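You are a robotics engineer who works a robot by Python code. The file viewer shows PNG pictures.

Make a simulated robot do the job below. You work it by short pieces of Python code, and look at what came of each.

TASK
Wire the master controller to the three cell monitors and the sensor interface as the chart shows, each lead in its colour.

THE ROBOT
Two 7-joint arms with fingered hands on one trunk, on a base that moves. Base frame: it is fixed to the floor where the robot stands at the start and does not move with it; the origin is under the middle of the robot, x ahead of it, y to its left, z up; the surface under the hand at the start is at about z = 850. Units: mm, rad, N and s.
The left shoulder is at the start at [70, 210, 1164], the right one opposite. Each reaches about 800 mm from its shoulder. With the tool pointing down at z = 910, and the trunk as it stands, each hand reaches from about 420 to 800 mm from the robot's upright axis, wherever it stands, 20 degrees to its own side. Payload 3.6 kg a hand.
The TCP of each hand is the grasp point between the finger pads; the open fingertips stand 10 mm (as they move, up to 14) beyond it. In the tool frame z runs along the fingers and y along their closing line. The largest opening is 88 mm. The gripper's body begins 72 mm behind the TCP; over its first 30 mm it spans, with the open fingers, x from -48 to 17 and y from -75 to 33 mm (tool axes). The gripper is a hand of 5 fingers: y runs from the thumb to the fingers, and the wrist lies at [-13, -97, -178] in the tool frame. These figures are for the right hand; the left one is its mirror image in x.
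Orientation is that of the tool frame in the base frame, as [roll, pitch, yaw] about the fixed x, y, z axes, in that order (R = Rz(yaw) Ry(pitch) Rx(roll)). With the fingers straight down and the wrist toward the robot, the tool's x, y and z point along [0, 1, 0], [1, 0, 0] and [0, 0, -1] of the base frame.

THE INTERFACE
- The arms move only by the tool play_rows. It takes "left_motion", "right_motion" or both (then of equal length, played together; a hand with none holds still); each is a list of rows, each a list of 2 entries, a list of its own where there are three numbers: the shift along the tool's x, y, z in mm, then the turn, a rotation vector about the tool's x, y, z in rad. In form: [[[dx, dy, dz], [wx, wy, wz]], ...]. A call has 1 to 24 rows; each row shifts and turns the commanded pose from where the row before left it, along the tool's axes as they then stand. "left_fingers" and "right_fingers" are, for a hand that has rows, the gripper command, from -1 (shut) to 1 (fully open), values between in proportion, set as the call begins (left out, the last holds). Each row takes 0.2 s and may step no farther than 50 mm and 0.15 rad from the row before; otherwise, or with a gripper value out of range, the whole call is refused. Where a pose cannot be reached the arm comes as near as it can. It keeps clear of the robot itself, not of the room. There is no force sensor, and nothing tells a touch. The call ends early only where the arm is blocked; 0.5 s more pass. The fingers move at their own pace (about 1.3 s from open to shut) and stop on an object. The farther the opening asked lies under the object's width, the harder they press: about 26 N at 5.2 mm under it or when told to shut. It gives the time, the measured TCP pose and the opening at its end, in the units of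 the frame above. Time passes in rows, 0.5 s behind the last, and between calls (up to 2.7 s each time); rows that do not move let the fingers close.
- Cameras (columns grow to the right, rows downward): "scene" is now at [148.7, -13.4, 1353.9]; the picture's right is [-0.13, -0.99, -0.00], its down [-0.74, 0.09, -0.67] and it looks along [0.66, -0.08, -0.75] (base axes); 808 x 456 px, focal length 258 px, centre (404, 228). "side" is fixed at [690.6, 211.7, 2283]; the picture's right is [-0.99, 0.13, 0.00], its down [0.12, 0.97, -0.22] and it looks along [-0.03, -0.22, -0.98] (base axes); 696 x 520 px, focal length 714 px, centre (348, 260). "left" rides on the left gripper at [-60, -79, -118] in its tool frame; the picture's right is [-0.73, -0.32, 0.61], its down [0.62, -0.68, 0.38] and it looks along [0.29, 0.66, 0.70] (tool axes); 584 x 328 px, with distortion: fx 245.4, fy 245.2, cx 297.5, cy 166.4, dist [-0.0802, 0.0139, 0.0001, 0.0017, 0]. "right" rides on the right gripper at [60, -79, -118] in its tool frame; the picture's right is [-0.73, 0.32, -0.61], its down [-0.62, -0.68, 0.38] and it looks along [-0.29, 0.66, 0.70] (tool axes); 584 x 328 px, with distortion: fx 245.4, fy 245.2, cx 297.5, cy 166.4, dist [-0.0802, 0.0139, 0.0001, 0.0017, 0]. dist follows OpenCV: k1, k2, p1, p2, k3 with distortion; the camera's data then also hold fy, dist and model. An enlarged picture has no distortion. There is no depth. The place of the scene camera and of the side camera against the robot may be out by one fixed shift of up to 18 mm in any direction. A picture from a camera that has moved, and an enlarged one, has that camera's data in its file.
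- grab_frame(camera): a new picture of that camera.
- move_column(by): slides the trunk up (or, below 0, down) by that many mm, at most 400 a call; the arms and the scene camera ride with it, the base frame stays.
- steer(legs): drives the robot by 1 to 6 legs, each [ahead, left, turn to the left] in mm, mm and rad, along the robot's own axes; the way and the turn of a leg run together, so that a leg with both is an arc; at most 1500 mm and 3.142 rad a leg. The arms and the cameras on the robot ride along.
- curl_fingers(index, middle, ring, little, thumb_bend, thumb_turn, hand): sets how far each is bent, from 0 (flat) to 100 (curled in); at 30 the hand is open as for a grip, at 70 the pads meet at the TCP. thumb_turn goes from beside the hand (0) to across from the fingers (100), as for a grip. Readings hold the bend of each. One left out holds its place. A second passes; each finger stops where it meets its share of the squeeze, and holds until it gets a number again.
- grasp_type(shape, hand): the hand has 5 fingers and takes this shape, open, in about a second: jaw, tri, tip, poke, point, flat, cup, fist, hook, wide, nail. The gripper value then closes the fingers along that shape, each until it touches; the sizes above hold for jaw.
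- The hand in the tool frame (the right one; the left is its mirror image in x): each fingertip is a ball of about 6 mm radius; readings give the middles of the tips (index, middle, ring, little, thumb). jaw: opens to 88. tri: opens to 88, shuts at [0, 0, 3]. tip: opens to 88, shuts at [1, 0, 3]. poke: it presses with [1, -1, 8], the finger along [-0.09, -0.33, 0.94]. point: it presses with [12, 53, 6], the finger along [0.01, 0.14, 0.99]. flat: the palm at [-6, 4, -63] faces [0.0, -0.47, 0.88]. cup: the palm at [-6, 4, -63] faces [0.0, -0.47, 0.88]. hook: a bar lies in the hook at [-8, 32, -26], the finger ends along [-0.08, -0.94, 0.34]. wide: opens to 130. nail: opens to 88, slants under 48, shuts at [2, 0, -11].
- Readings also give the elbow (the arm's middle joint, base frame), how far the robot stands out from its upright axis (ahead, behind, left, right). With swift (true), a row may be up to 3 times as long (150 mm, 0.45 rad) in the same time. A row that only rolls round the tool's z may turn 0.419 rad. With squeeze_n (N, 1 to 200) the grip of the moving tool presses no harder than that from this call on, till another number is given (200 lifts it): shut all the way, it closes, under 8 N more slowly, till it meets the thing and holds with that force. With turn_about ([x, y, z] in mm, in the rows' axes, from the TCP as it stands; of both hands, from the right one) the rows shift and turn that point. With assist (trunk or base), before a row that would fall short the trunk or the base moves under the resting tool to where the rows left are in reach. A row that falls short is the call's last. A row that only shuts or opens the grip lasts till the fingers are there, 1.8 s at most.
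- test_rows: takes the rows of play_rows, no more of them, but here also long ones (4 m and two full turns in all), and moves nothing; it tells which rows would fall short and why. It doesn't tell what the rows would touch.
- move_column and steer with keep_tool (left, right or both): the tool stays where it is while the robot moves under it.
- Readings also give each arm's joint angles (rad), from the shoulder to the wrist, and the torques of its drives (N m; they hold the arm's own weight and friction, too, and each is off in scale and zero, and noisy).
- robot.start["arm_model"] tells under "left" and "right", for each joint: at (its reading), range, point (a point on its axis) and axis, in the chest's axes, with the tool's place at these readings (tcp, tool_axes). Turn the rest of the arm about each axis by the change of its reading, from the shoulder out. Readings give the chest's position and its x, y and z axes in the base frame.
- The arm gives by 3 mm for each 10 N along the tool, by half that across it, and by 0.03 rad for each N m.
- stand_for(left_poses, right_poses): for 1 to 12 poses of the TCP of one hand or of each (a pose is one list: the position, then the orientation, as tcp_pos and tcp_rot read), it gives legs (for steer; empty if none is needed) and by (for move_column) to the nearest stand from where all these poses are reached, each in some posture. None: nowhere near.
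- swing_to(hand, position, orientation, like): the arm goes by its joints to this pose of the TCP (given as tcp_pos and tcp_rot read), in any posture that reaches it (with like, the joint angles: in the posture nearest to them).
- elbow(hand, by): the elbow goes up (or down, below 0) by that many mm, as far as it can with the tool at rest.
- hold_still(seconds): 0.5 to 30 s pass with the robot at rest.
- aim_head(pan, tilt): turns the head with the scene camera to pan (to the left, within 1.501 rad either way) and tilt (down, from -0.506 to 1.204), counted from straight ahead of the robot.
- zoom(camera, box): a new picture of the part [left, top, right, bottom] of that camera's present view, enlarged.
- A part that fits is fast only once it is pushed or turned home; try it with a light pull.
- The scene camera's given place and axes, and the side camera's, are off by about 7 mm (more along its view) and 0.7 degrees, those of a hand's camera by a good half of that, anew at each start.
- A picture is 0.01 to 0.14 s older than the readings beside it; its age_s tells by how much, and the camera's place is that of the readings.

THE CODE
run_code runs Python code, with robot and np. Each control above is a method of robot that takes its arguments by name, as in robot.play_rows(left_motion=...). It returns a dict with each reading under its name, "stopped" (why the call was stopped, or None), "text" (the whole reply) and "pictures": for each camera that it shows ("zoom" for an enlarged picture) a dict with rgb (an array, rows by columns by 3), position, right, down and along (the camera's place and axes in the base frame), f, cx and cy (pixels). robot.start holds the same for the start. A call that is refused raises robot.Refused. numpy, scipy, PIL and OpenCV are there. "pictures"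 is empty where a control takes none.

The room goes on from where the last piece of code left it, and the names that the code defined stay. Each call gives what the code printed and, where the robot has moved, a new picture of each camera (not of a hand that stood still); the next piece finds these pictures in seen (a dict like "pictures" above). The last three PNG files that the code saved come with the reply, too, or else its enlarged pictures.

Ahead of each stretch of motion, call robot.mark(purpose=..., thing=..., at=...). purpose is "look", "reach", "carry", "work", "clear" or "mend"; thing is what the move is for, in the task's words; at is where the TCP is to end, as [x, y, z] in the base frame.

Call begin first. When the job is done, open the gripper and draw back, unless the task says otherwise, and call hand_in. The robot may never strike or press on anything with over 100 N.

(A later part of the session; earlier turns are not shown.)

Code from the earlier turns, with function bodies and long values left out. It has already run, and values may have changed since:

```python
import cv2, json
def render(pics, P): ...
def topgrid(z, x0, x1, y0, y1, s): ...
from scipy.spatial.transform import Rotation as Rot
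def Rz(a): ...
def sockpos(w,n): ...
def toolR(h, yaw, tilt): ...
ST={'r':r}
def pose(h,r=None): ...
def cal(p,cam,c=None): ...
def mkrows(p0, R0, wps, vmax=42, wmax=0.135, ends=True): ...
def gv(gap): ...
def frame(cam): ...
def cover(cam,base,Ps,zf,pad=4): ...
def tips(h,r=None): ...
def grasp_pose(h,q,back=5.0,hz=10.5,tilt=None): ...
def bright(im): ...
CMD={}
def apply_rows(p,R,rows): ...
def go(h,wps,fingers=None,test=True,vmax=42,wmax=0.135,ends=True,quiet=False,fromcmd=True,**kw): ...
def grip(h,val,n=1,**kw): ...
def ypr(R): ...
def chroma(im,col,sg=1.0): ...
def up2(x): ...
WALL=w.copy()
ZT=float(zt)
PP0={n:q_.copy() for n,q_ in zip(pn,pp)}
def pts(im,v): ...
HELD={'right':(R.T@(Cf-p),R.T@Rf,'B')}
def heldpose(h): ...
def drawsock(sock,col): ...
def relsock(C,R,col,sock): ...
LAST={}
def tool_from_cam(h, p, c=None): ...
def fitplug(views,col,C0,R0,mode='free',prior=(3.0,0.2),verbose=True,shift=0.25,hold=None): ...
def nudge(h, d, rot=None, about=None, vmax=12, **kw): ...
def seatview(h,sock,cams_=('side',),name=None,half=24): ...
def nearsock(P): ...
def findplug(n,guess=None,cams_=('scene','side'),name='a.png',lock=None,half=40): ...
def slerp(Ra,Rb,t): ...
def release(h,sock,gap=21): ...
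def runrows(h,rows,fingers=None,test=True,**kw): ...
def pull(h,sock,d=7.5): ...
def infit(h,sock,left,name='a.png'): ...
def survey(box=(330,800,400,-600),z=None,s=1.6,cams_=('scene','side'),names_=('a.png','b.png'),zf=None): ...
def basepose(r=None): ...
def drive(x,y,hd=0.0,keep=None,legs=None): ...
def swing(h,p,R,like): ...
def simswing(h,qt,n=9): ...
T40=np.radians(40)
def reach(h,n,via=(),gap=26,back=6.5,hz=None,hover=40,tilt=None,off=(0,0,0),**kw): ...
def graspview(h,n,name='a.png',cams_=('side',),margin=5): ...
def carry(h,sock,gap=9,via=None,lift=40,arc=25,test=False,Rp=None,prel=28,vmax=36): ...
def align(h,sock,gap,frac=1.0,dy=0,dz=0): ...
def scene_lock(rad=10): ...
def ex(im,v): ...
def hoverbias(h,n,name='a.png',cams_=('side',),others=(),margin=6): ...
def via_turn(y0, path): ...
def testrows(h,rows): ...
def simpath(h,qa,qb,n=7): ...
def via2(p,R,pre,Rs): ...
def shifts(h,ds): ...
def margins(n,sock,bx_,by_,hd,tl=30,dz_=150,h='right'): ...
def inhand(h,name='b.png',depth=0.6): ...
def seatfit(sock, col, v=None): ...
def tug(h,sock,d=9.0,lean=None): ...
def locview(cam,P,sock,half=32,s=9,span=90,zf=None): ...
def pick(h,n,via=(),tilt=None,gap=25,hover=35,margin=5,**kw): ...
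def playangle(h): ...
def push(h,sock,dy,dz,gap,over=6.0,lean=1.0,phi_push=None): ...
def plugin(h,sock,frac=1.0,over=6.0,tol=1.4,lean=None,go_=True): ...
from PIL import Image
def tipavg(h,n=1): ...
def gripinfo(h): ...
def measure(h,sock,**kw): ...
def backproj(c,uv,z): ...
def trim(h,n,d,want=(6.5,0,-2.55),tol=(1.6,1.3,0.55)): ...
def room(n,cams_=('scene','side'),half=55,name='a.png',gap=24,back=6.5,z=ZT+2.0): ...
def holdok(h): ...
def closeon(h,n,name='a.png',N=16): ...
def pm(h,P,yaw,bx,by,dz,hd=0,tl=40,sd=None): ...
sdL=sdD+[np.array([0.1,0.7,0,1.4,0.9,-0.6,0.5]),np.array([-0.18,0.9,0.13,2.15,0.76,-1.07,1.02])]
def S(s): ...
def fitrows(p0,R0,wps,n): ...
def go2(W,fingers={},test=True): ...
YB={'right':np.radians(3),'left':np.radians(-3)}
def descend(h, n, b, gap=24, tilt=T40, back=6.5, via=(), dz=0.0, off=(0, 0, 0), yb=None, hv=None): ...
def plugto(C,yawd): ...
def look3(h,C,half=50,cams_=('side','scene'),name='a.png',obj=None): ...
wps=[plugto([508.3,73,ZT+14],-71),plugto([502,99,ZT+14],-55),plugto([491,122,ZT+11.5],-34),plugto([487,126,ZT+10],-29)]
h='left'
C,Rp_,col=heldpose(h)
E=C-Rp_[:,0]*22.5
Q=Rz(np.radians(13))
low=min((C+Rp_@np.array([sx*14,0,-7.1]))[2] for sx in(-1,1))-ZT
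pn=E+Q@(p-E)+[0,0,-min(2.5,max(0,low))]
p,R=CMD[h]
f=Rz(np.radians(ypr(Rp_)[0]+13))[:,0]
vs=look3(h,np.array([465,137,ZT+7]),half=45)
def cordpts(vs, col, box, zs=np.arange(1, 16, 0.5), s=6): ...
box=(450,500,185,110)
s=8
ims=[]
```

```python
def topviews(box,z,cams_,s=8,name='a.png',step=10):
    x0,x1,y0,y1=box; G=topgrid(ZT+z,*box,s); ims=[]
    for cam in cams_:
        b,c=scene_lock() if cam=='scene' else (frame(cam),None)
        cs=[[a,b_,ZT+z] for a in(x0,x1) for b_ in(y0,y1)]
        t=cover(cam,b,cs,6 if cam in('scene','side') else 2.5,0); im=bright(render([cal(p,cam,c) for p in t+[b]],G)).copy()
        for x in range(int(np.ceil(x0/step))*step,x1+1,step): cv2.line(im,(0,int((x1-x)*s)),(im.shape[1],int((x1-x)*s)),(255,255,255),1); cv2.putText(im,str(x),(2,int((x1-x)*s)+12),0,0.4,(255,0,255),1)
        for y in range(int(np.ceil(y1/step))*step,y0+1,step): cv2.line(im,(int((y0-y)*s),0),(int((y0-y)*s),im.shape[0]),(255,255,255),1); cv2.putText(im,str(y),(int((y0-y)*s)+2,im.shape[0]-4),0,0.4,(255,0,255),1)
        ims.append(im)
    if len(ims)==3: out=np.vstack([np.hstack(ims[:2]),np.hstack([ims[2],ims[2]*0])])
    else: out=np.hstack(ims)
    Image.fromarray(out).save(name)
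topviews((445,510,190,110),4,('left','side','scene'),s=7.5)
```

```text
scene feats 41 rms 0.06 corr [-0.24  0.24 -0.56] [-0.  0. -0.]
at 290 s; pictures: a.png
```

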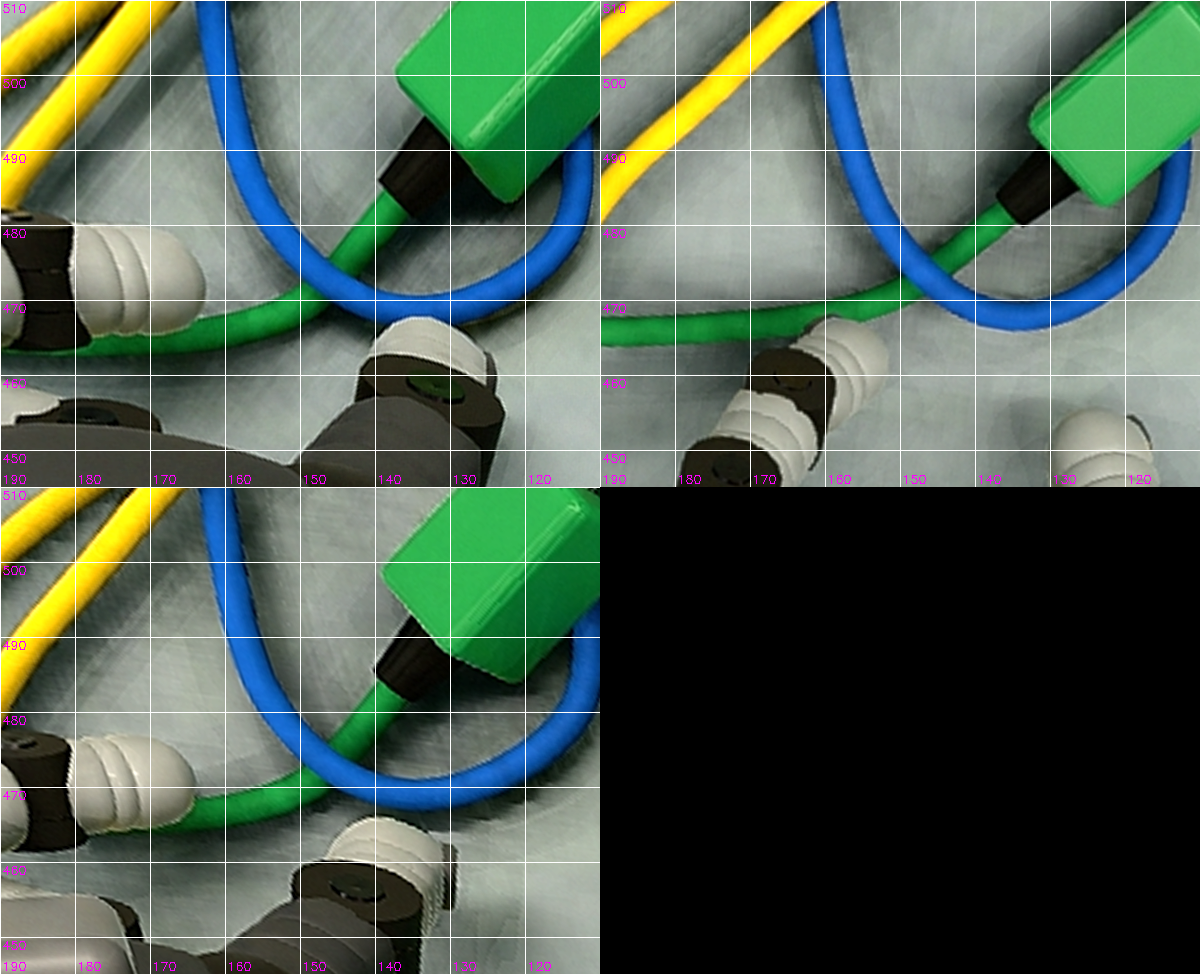

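```python
h='left'
v=locview(h,sockpos(WALL,'M1OUT'),'M1OUT',span=130); pw,Rw=tool_from_cam(h,v['base'],v['c']); bw=pw-CMD[h][0]; print('wall lock',bw)
T30=np.radians(30); Rg=toolR(h,np.radians(8),T30)
mid=np.array([-0.5,-1.0,2.8])        # middle between the tips, tool axes
Pc=np.array([488.5,156.6,ZT+6.5])-Rg@mid
robot.mark(purpose='reach',thing='cord of the blue lead that lies over the green lead',at=Pc.tolist())
p,R=CMD[h]; Pc=Pc-bw
rows=mkrows(p,R,[(Pc+[0,0,19],Rg)],vmax=14,wmax=0.12); p1,R1=apply_rows(p,R,rows)
rows+=[[(R1.T@np.array([0,0,-19*f_])).tolist(),[0,0,0]] for f_ in(0.5,0.35,0.15)]
runrows(h,rows,gv(10)); print(tips(h)[[0,4]],ST['r']['left_fingertips'])
vs=look3(h,np.array([488,150,ZT+6]),half=40)
```

```text
left wall feats 9 8 rms 0.08 corr [ 1.05 -0.46 -0.02] [-0.04  0.16 -0.02]
wall lock [ 2.57 -2.29  1.12]
left pos [484.0, 158.0, 860.4] gap 12.4 q [-0.307, 0.183, 0.201, 1.895, -0.48, -1.211, 1.892] stopped None base [94.8, -264.3, -0.016] chest [98.2, -265.6, 1315.6]
[[484.29 169.15 858.47]
 [487.4  147.47 859.07]] [[-0.6, 11.0, 2.6], [6.6, -3.2, -38.2], [21.1, -6.1, -46.0], [29.8, -7.0, -51.8], [-1.0, -10.9, 2.1]]
  scene feats 41 rms 0.06 corr [-0.23  0.26 -0.6 ] [ 0. -0. -0.]
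at 292 s; pictures: scene, left, side, a.png
```

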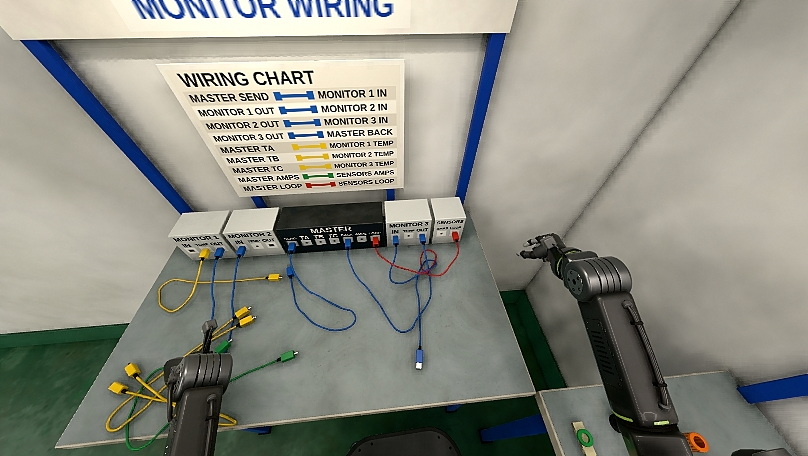

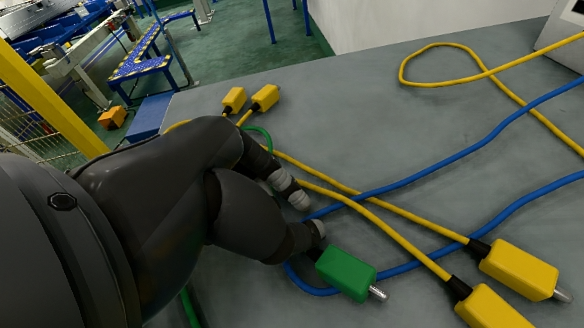

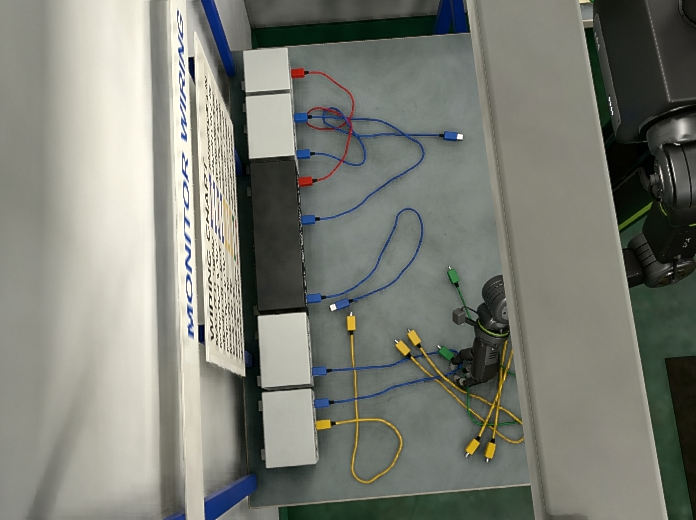

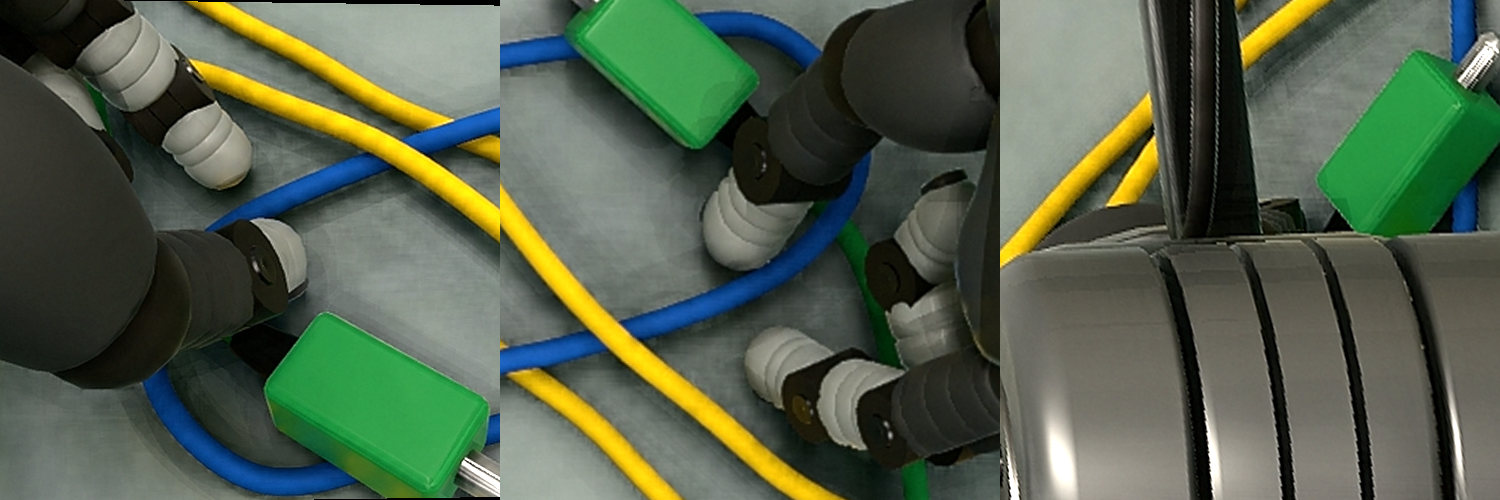

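```python
p,R=CMD[h]; go(h,[(p+[0.3,-0.8,-2.6],R)],quiet=True); print(tips(h)[[0,4]])
grip(h,-1,n=2,squeeze_n=7)
vs=look3(h,np.array([488,152,ZT+6]),half=30,cams_=('side',))
```

```text
err [-0.38 -2.42  3.26] [ 0.2  -0.17 -0.01] 1 rows
[[485.1  163.54 857.36]
 [486.14 148.54 858.32]]
gap 7.5 tips [-1.3, 6.9, 2.1] [-2.3, -6.9, 2.0] pos [483.8, 156.4, 858.6] None
at 294 s; pictures: scene, left, side, a.png
```

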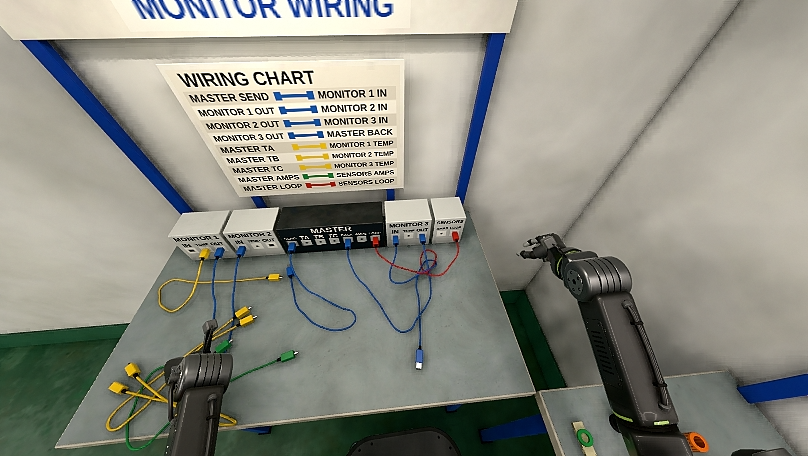

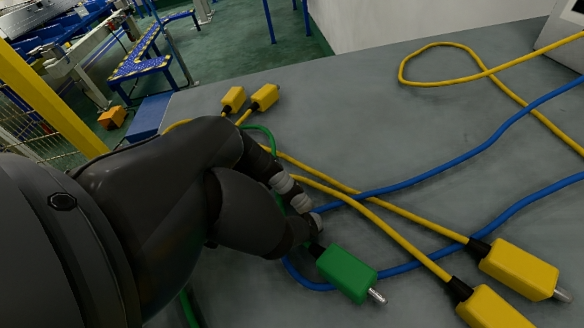

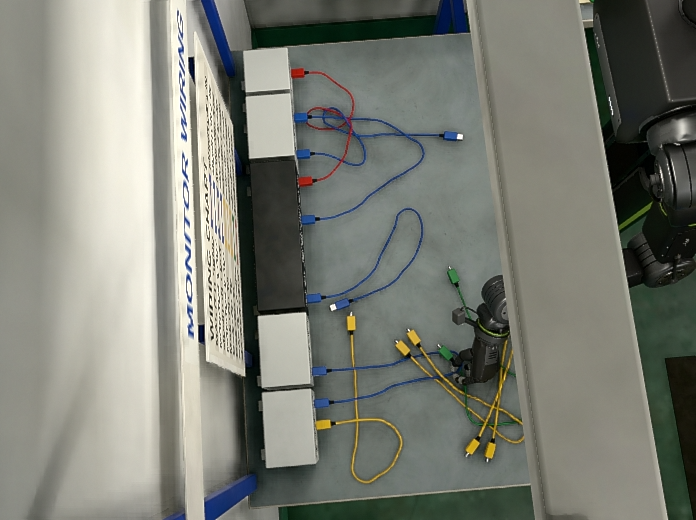

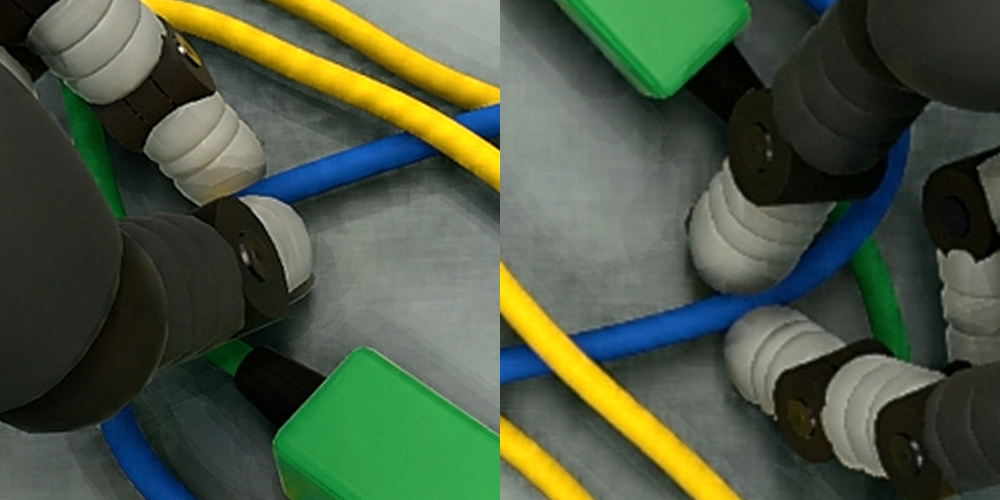

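```python
p,R=CMD[h]
robot.mark(purpose='work',thing='blue loop, lifted off the green plug',at=(p+[12,-76,18]).tolist())
go(h,[(p+[1,-2,24],R),(p+[5,-25,29],R),(p+[10,-58,28],R),(p+[12,-76,18],R)],vmax=17)
vs=look3(h,np.array([495,105,ZT+8]),half=60)
print(ST['r']['left_fingertips'])
```

```text
left pos [498.5, 80.9, 874.1] gap 4.6 q [-0.267, 0.061, 0.049, 1.963, -0.661, -1.339, 1.922] stopped None base [94.9, -264.2, -0.016] chest [99.0, -265.0, 1316.1]
  err [ 2.22 -1.92  0.86] [ 0.31 -0.21 -0.13] 7 rows
  scene feats 41 rms 0.07 corr [-0.3   0.24 -0.51] [-0.    0.   -0.01]
[[-1.6, 6.9, 2.8], [7.1, -3.2, -46.3], [21.0, -4.5, -52.4], [31.2, -5.5, -57.1], [-1.4, -6.5, 1.8]]
at 296 s; pictures: scene, left, side, a.png
```

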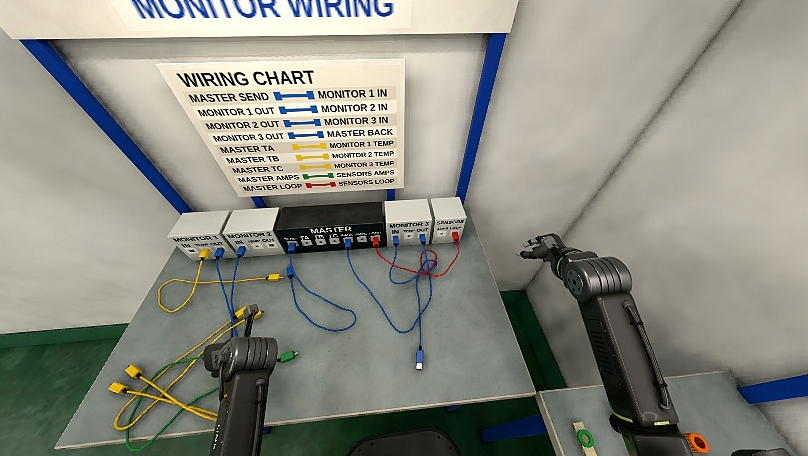

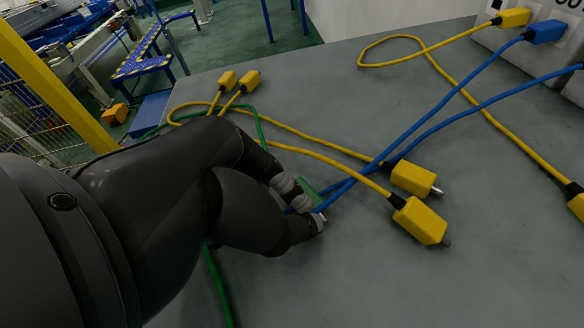

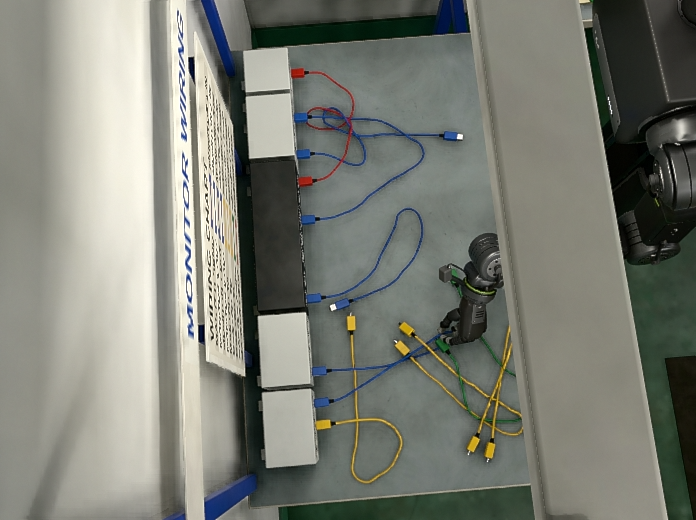

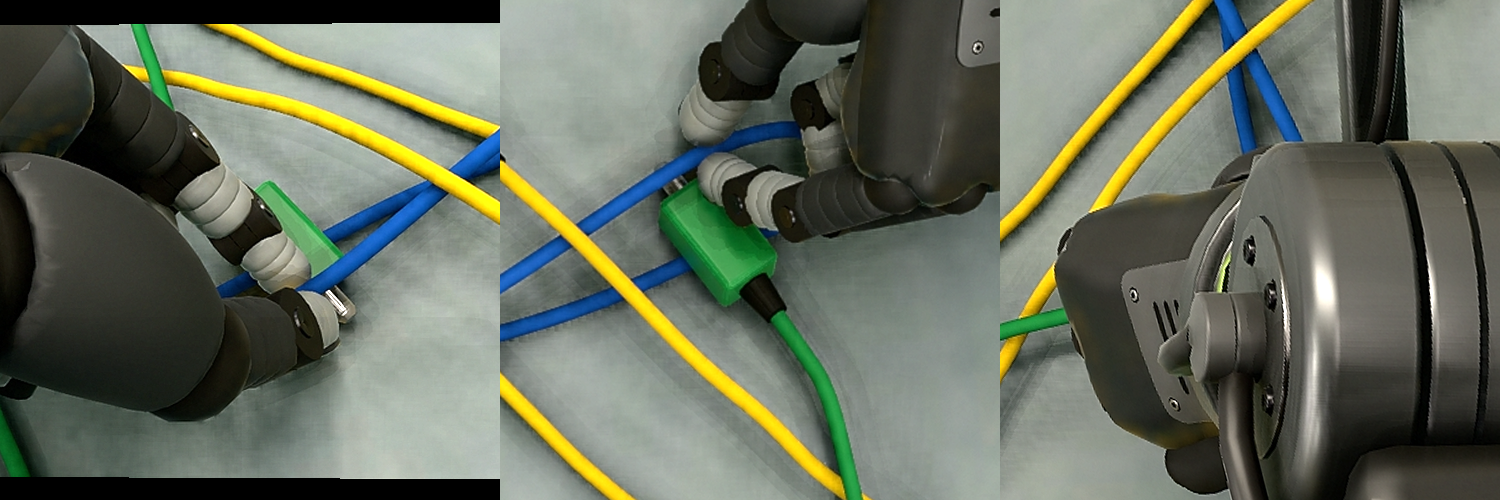

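```python
p,R=CMD[h]; R2=toolR(h,np.radians(2),np.radians(36))
go(h,[(p+[3,-14,-2],slerp(R,R2,0.6)),(p+[4,-22,-13],R2)],vmax=12)
print(tips(h)[[0,4]])
robot.mark(purpose='clear',thing='cord of the blue lead',at=(CMD[h][0]+[0,0,35]).tolist())
grip(h,gv(22),n=1,squeeze_n=24)
p,R=CMD[h]; R3=toolR(h,np.radians(-25),T40)
go(h,[(p+[-2,0,18],R),(p+[-10,25,42],R3)],vmax=22)
vs=look3(h,np.array([500,100,ZT+8]),half=60)
```

```text
left pos [501.0, 60.0, 863.4] gap 1.7 q [-0.337, 0.106, -0.023, 1.944, -0.695, -1.175, 2.054] stopped None base [94.9, -264.2, -0.016] chest [100.5, -264.7, 1314.6]
  err [ 0.72 -0.82  3.16] [ 0.27 -0.37  0.11] 3 rows
[[503.69  67.01 862.13]
 [503.56  53.7  861.73]]
gap 23.6 tips [0.3, 17.2, 3.1] [0.3, -18.0, 2.3] pos [499.8, 59.8, 861.6] None
left pos [489.9, 85.3, 901.5] gap 23.4 q [-0.579, 0.51, 0.068, 2.11, -0.244, -0.829, 1.899] stopped None base [94.9, -264.3, -0.016] chest [98.9, -264.6, 1315.9]
  err [-0.38 -0.52 -0.74] [ 0.19 -0.27 -0.  ] 6 rows
  scene feats 41 rms 0.06 corr [-0.49  0.28 -0.61] [ 0.    0.   -0.01]
at 301 s; pictures: scene, left, side, a.png
```

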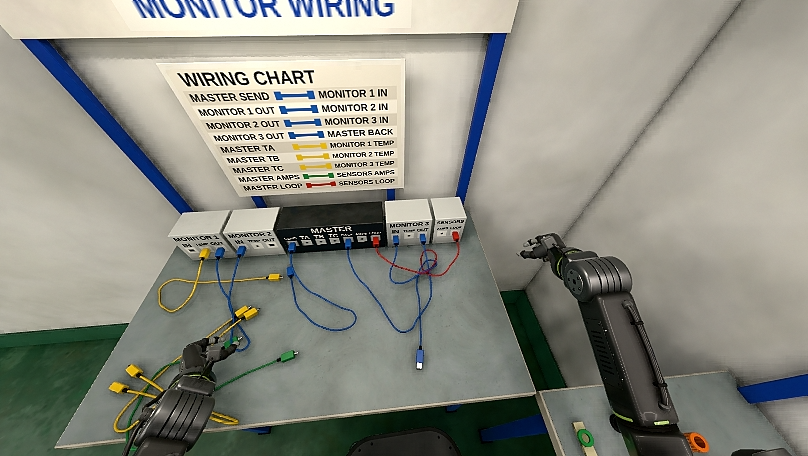

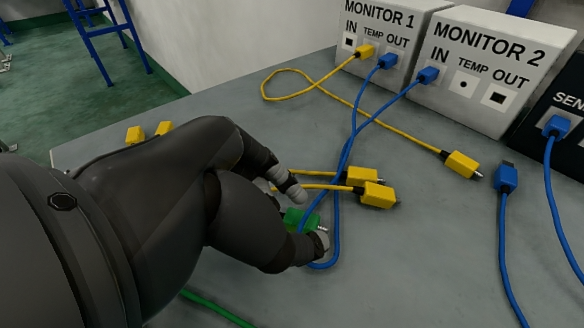

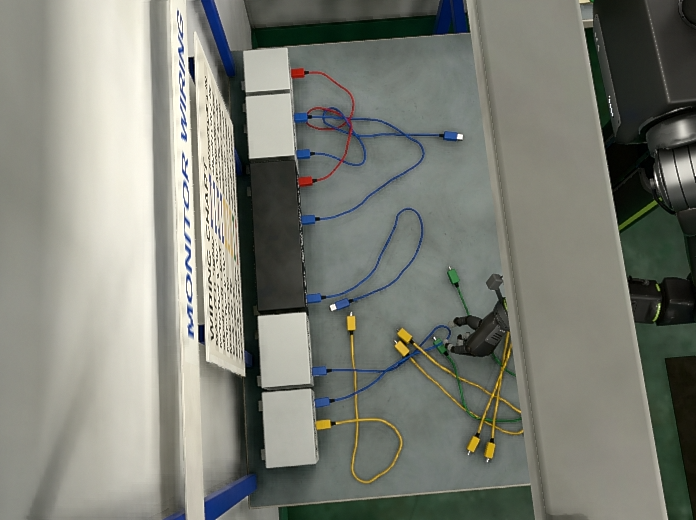

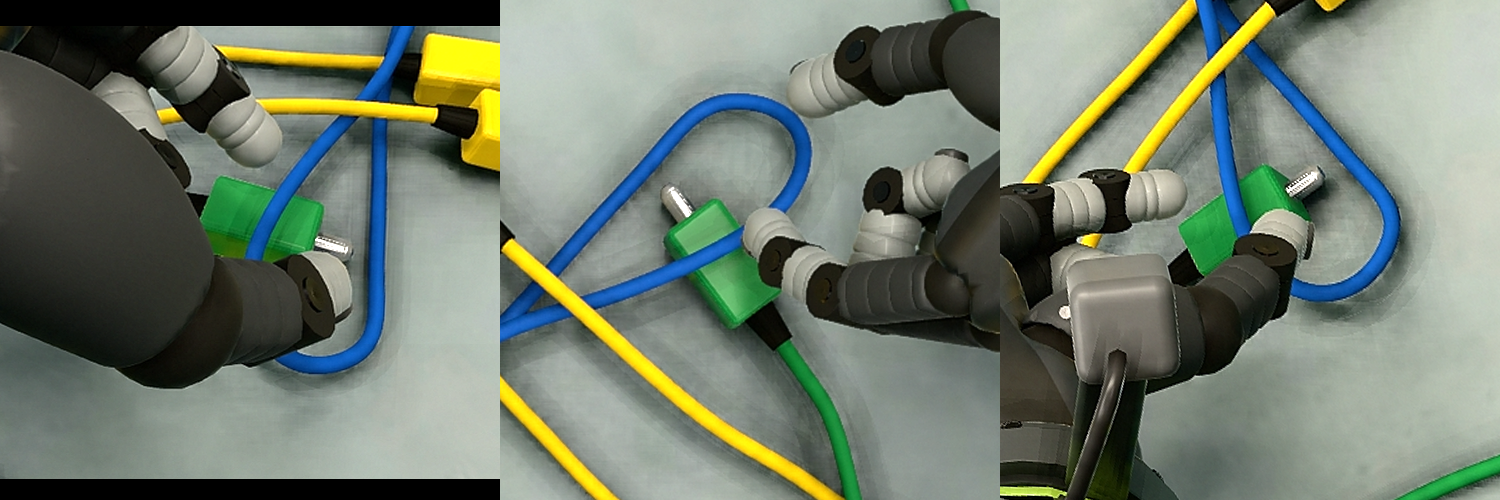

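```python
findplug('Ga',guess=(509,101,-50),cams_=('side',),name='a.png')
topviews((470,570,150,50),7,('left','side','scene'),s=5.5,name='b.png')
v=locview(h,sockpos(WALL,'M1OUT'),'M2IN',span=130); pw,Rw=tool_from_cam(h,v['base'],v['c']); bw=pw-CMD[h][0]; print('wall lock',bw)
```

```text
fit [('side', 120, 0.23)] shifts [-0.01 -0.  ]
Ga [507.05 102.29 857.38] yaw -62.0 | free fit [506.86 102.52 856.83] [-58.15  12.28  29.73]
  scene feats 41 rms 0.06 corr [-0.49  0.27 -0.61] [ 0.    0.   -0.01]
   left wall feats 12 12 rms 0.09 corr [-0.47  0.12 -1.79] [-0.01  0.25 -0.01]
wall lock [ 1.47 -0.62  0.98]
at 301 s; pictures: a.png, b.png
```

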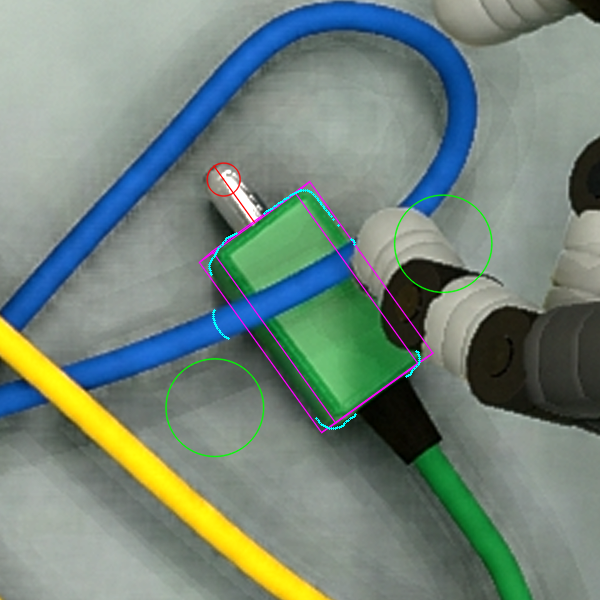

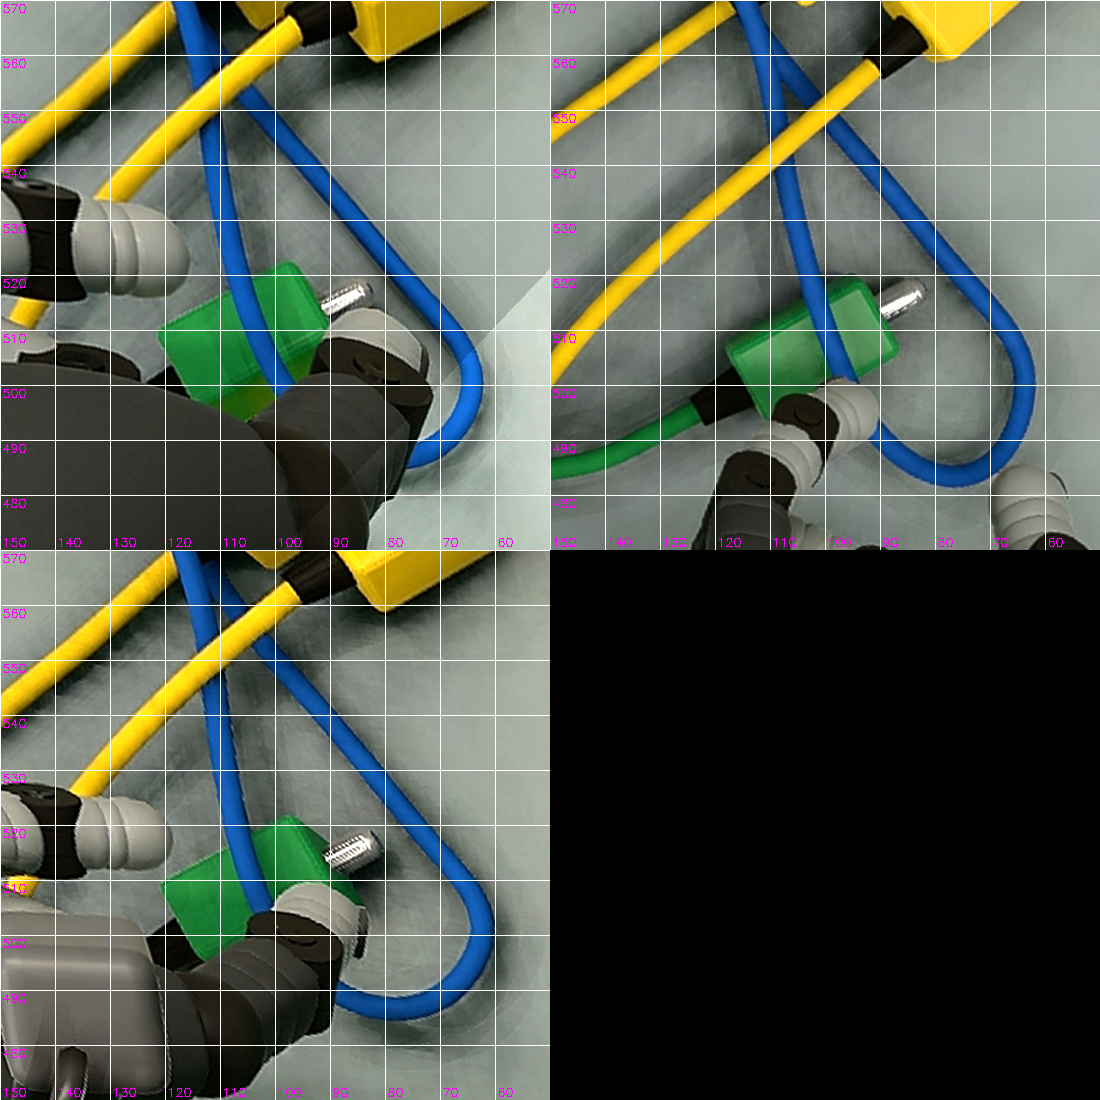

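```python
n='Ga'; q=PP0[n]; Pg,Rg=grasp_pose(h,q,9.5,9.6,T40); p,R=CMD[h]
descend(h,n,np.array([0.8,-1.2,0.6]),gap=21,back=9.5,via=[((p+Pg)/2*np.array([1,1,0])+[0,0,897],slerp(R,Rg,0.6))],hv=26)
d=graspview(h,n,'c.png',margin=3); print(tips(h)[[0,4]])
```

```text
left pos [501.5, 110.4, 859.9] gap 24.2 q [-0.443, 1.126, -0.29, 1.665, 0.204, -0.012, 1.726] stopped None base [94.9, -264.2, -0.016] chest [99.0, -264.4, 1316.0]
  fit [('left', 102, 0.09)] shifts [ 0. -0.]
  plug in tool [-4.8   0.17  7.99] | plug minus TCP (plug axes) [ 8.81 -0.24 -3.05] | seen minus known [-1.39  0.62 -0.71] dyaw 0.7
[[517.82 116.12 857.35]
 [486.51 100.92 859.  ]]
at 303 s; pictures: scene, left, side, c.png
```

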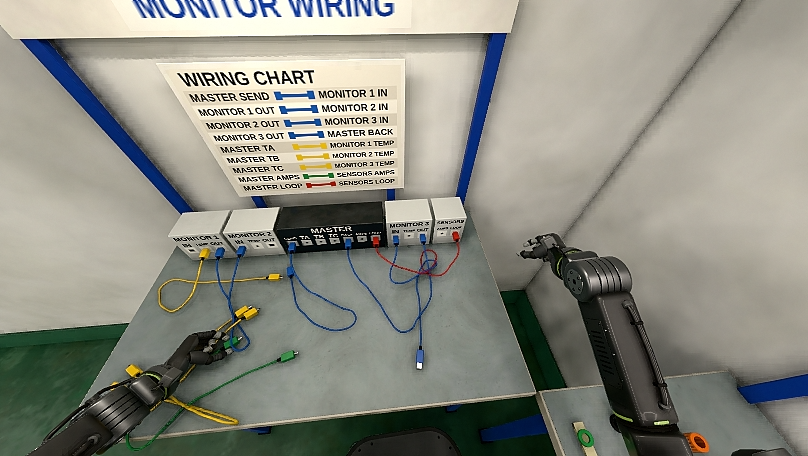

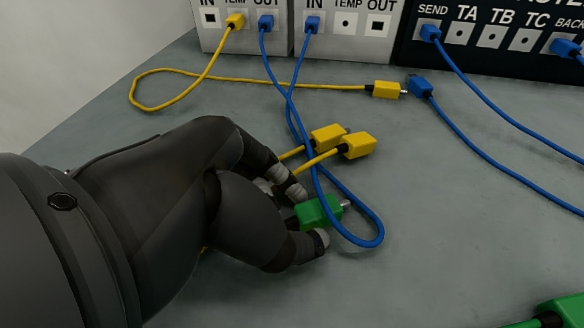

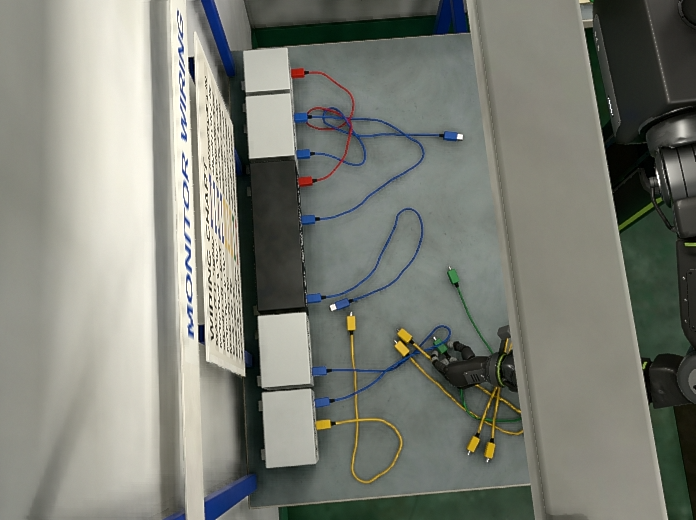

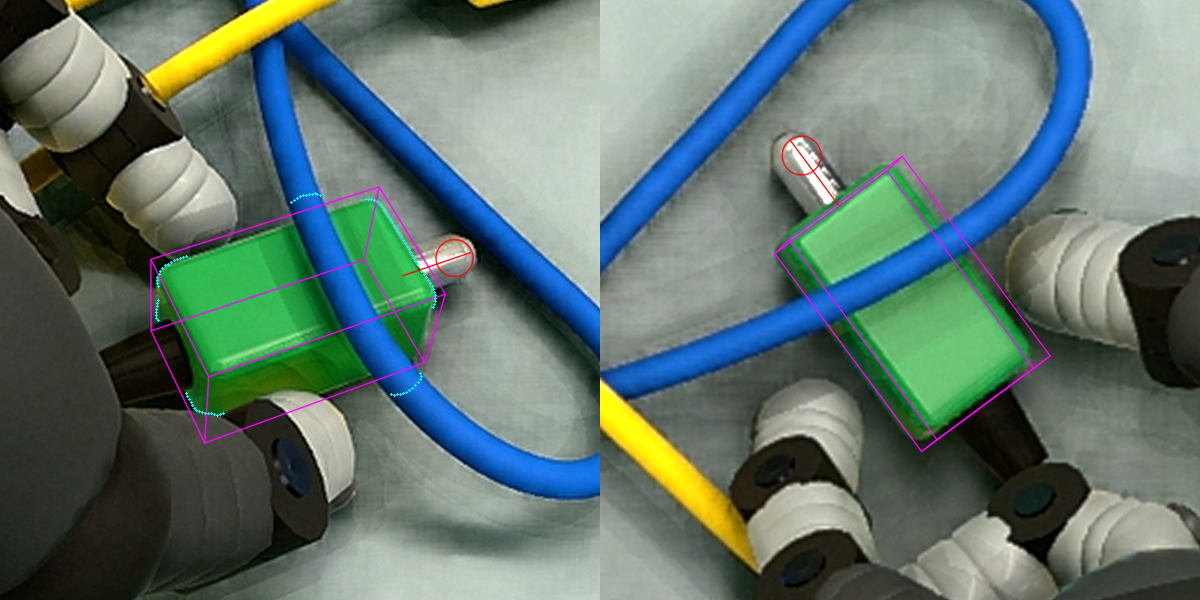

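```python
r=grip(h,-1,n=2,squeeze_n=22); c,Rh,col=LAST['gv']; HELD[h]=(np.array([c[0],-0.8,c[2]]),Rh,'G')
p,R=CMD[h]; C0=np.array([507,102.3,ZT+7.1]); y0=np.radians(-62)
def plugto(C,yawd,down=0):
    Q=Rz(np.radians(yawd))@Rot.from_rotvec([0,np.radians(down),0]).as_matrix()@Rz(-y0); return (np.array(C)+Q@(p-C0),Q@R)
wps=[plugto([498,117,ZT+9],-57,5),plugto([480,127,ZT+12],-42,11),plugto([458,126,ZT+13],-28,12)]
robot.mark(purpose='work',thing='green plug, out of the blue loop',at=wps[-1][0].tolist())
go(h,wps,vmax=13,wmax=0.1)
vs=look3(h,np.array([475,112,ZT+8]),half=60)
for bx,by,hd in ((95,-264,0),(95,-264,-20),(60,-264,-30),(95,-264,-40),(20,-264,-30),(40,-264,-45),(95,-264,-55)):
    for dz in (150,230):
        print(bx,by,hd,dz,[pm('left',S(s_),-2.6,bx,by,dz,hd,40,sdL)[0] for s_ in('TB','TC','AMPS')])
```

```text
gap 9.4 tips [-1.8, 11.6, 3.3] [-1.2, -10.0, 2.7] pos [500.5, 109.7, 860.1] None
left pos [448.6, 130.7, 866.3] gap 7.2 q [-0.7, 0.73, 0.082, 2.037, -0.103, -0.796, 1.864] stopped None base [94.9, -264.3, -0.016] chest [98.9, -264.6, 1316.3]
  err [-0.28 -0.04 -1.07] [-0.01 -0.2   0.11] 8 rows
  scene feats 41 rms 0.06 corr [-0.25  0.31 -0.61] [ 0.  0. -0.]
95 -264 0 150 [0.21, 0.16, 0.05]
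95 -264 0 230 [0.23, 0.16, -1.0]
95 -264 -20 150 [0.26, 0.22, 0.13]
95 -264 -20 230 [0.32, 0.28, 0.2]
60 -264 -30 150 [0.3, 0.26, 0.19]
60 -264 -30 230 [0.37, 0.33, 0.27]
95 -264 -40 150 [0.27, 0.23, 0.16]
95 -264 -40 230 [0.33, 0.29, 0.23]
20 -264 -30 150 [0.36, 0.31, 0.24]
20 -264 -30 230 [0.44, 0.4, 0.35]
40 -264 -45 150 [0.36, 0.31, 0.24]
40 -264 -45 230 [0.42, 0.38, 0.32]
95 -264 -55 150 [0.28, 0.24, 0.17]
95 -264 -55 230 [0.32, 0.29, 0.23]
at 307 s; pictures: scene, left, side, a.png
```

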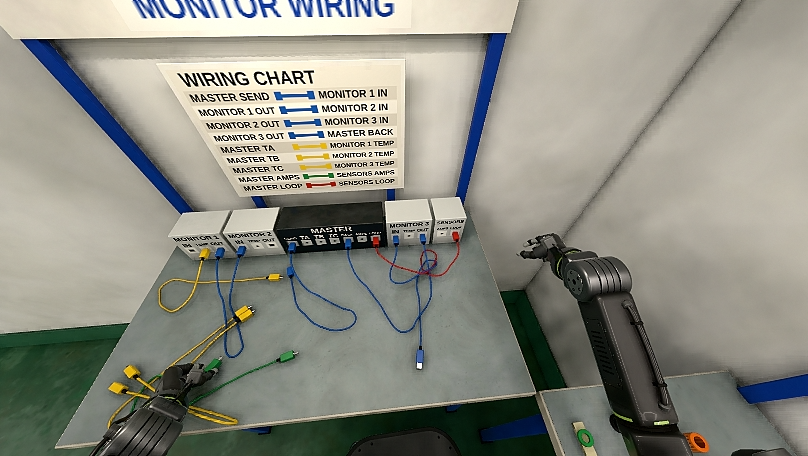

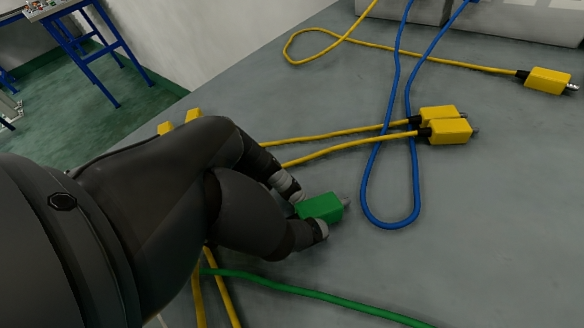

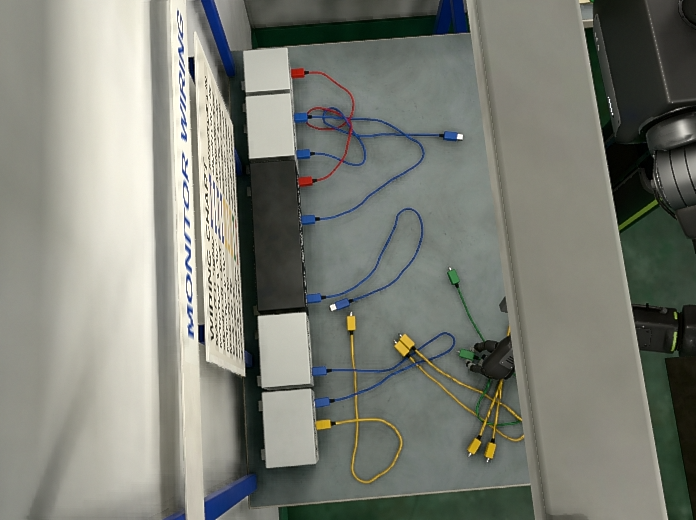

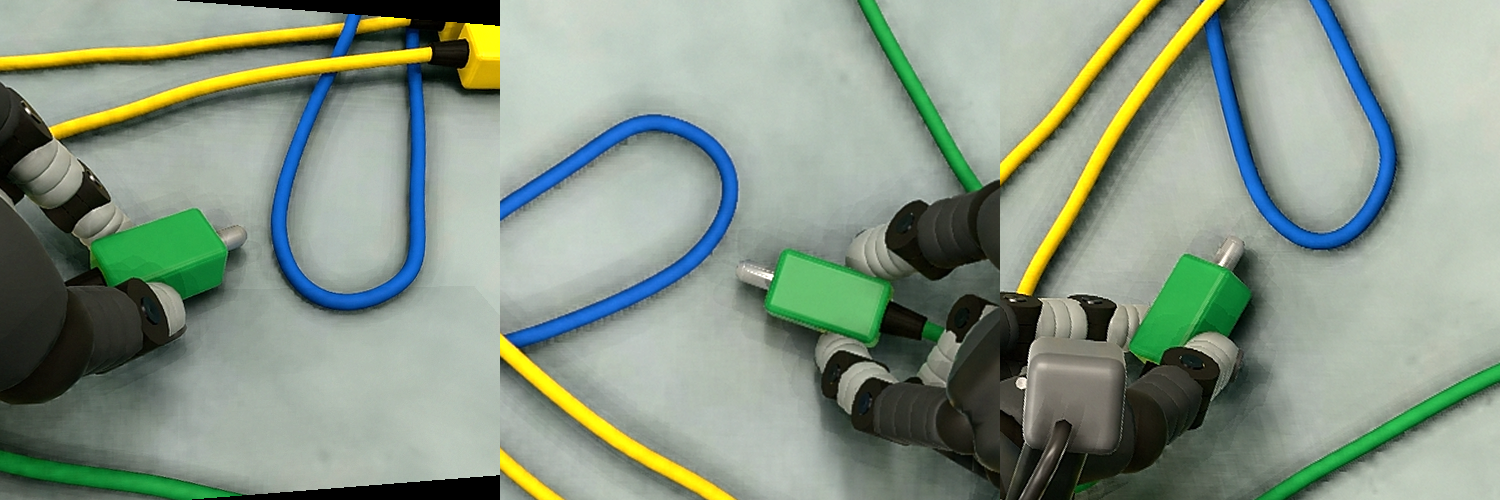

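```python
inhand(h,'c.png',depth=1.0); C,Rp_,col=heldpose(h); print(C,ypr(Rp_)); gripinfo(h)
c,Rh,_=HELD[h]
def tcp_of(C,yawd,pitch=0):
    Rp=Rz(np.radians(yawd))@Rot.from_rotvec([0,np.radians(pitch),0]).as_matrix(); Rt=Rp@Rh.T; return np.array(C)-Rt@c,Rt
p,R=CMD[h]; off=p-pose(h)[0]
Pe,Re=tcp_of([505,-18,ZT+7.9],-28)
print(ypr(Re),Pe)
wps=[(np.array([452,75,p[2]+4]),slerp(R,Re,0.4)),(Pe+[-12,22,7],slerp(R,Re,0.9)),(Pe+[-2,3,3],Re),(Pe,Re)]
go(h,wps,test='only')
```

```text
fit [('left', 184, 0.04)] shifts [-0.  0.]
  held [-5.72  1.06  8.28] was [-4.8  -0.8   7.99] turned [-3.62  0.86  1.37]
[456.81 126.98 861.69] [-26.15  13.35  -3.39]
  tips in plug axes: index [-6.4  12.3   0.56] thumb [ -6.55 -11.54   0.65] play 6.1 gap 7.2
[143.84  41.09 174.77] [496.12 -13.76 860.56]
5 every row is in reach
left fingertips at the last pose, as now bent (base frame): [[505.0, -6.0, 859.0], [462.0, 2.0, 894.0], [450.0, 9.0, 888.0], [441.0, 14.0, 884.0], [493.0, -26.0, 859.0]]
at 307 s; pictures: scene, side, c.png
```

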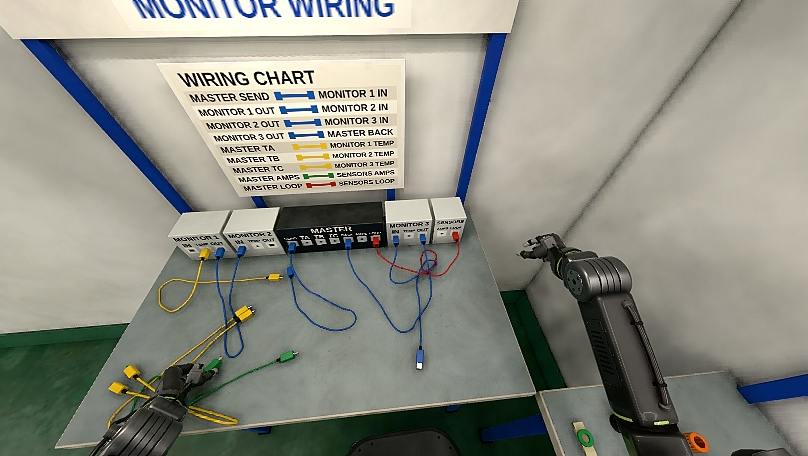

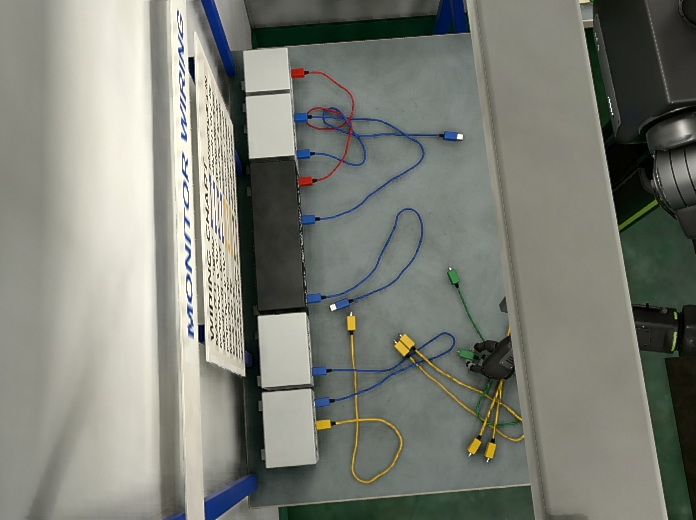

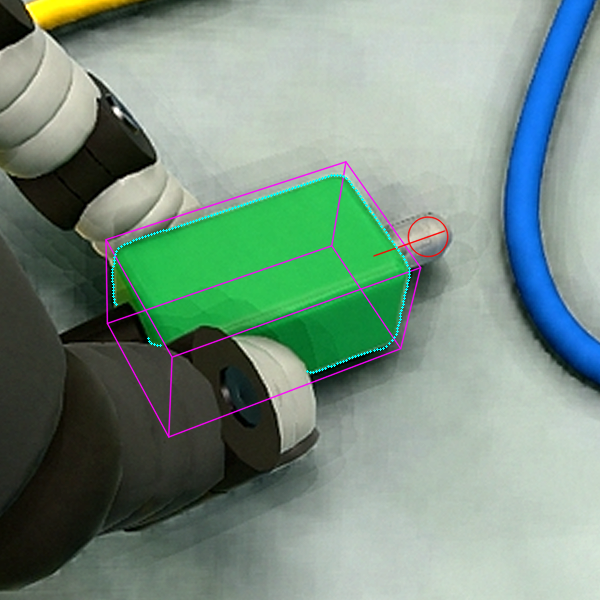

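```python
robot.mark(purpose='carry',thing='green plug, laid ready for the right hand',at=Pe.tolist())
go(h,wps,vmax=26)
robot.mark(purpose='clear',thing='plug of the green lead',at=(Pe+[0,0,40]).tolist())
grip(h,gv(23),n=1); HELD.pop(h,None)
findplug('Y1a',cams_=('side','scene'),name='b.png')
n='Y1a'; q=PP0[n]; Pg,Rg=grasp_pose(h,q,6.5,9.6,T40); p,R=CMD[h]
via=[(p+[-2,2,22],R),((p+Pg)/2*np.array([1,1,0])+[0,0,925],slerp(R,Rg,0.6))]
robot.mark(purpose='reach',thing='plug of the yellow lead',at=Pg.tolist())
Rg=toolR(h,q[2]+YB[h],T40)
go(h,via+[(Pg+[-1.5,0.8,30],Rg)])
b=hoverbias(h,n,name='a.png')
```

```text
left pos [495.3, -14.8, 860.9] gap 7.6 q [-0.503, 0.326, -0.157, 1.998, -0.586, -0.724, 1.927] stopped None base [94.9, -264.2, -0.016] chest [98.9, -264.2, 1315.2]
  err [-0.82 -1.04  0.34] [0.26 0.18 0.06] 7 rows
gap 26.0 tips [0.3, 18.1, 3.3] [-0.9, -19.8, 2.1] pos [494.4, -15.7, 860.9] None
  scene feats 41 rms 0.06 corr [-0.19  0.23 -0.5 ] [-0. -0. -0.]
  fit [('side', 264, 0.11), ('scene', 303, 0.09)] shifts [ 0.04 -0.03  0.05  0.05]
Y1a [675.71  35.17 857.38] yaw -95.2 | free fit [676.01  35.24 857.57] [-95.2    2.6    7.71]
left pos [674.7, 41.6, 890.0] gap 24.2 q [0.579, 0.724, -0.628, 0.878, 1.915, -0.873, -0.487] stopped None base [94.9, -264.3, -0.016] chest [100.1, -264.5, 1314.6]
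  err [-0.1  -0.84  0.12] [-0.17 -0.    0.08] 11 rows
  fit [('left', 141, 0.06)] shifts [-0.  0.]
  true TCP - cmd [ 1.26 -1.22 -0.16]  dyaw -0.10243080422313255
at 314 s; pictures: scene, left, side, b.png, a.png
```

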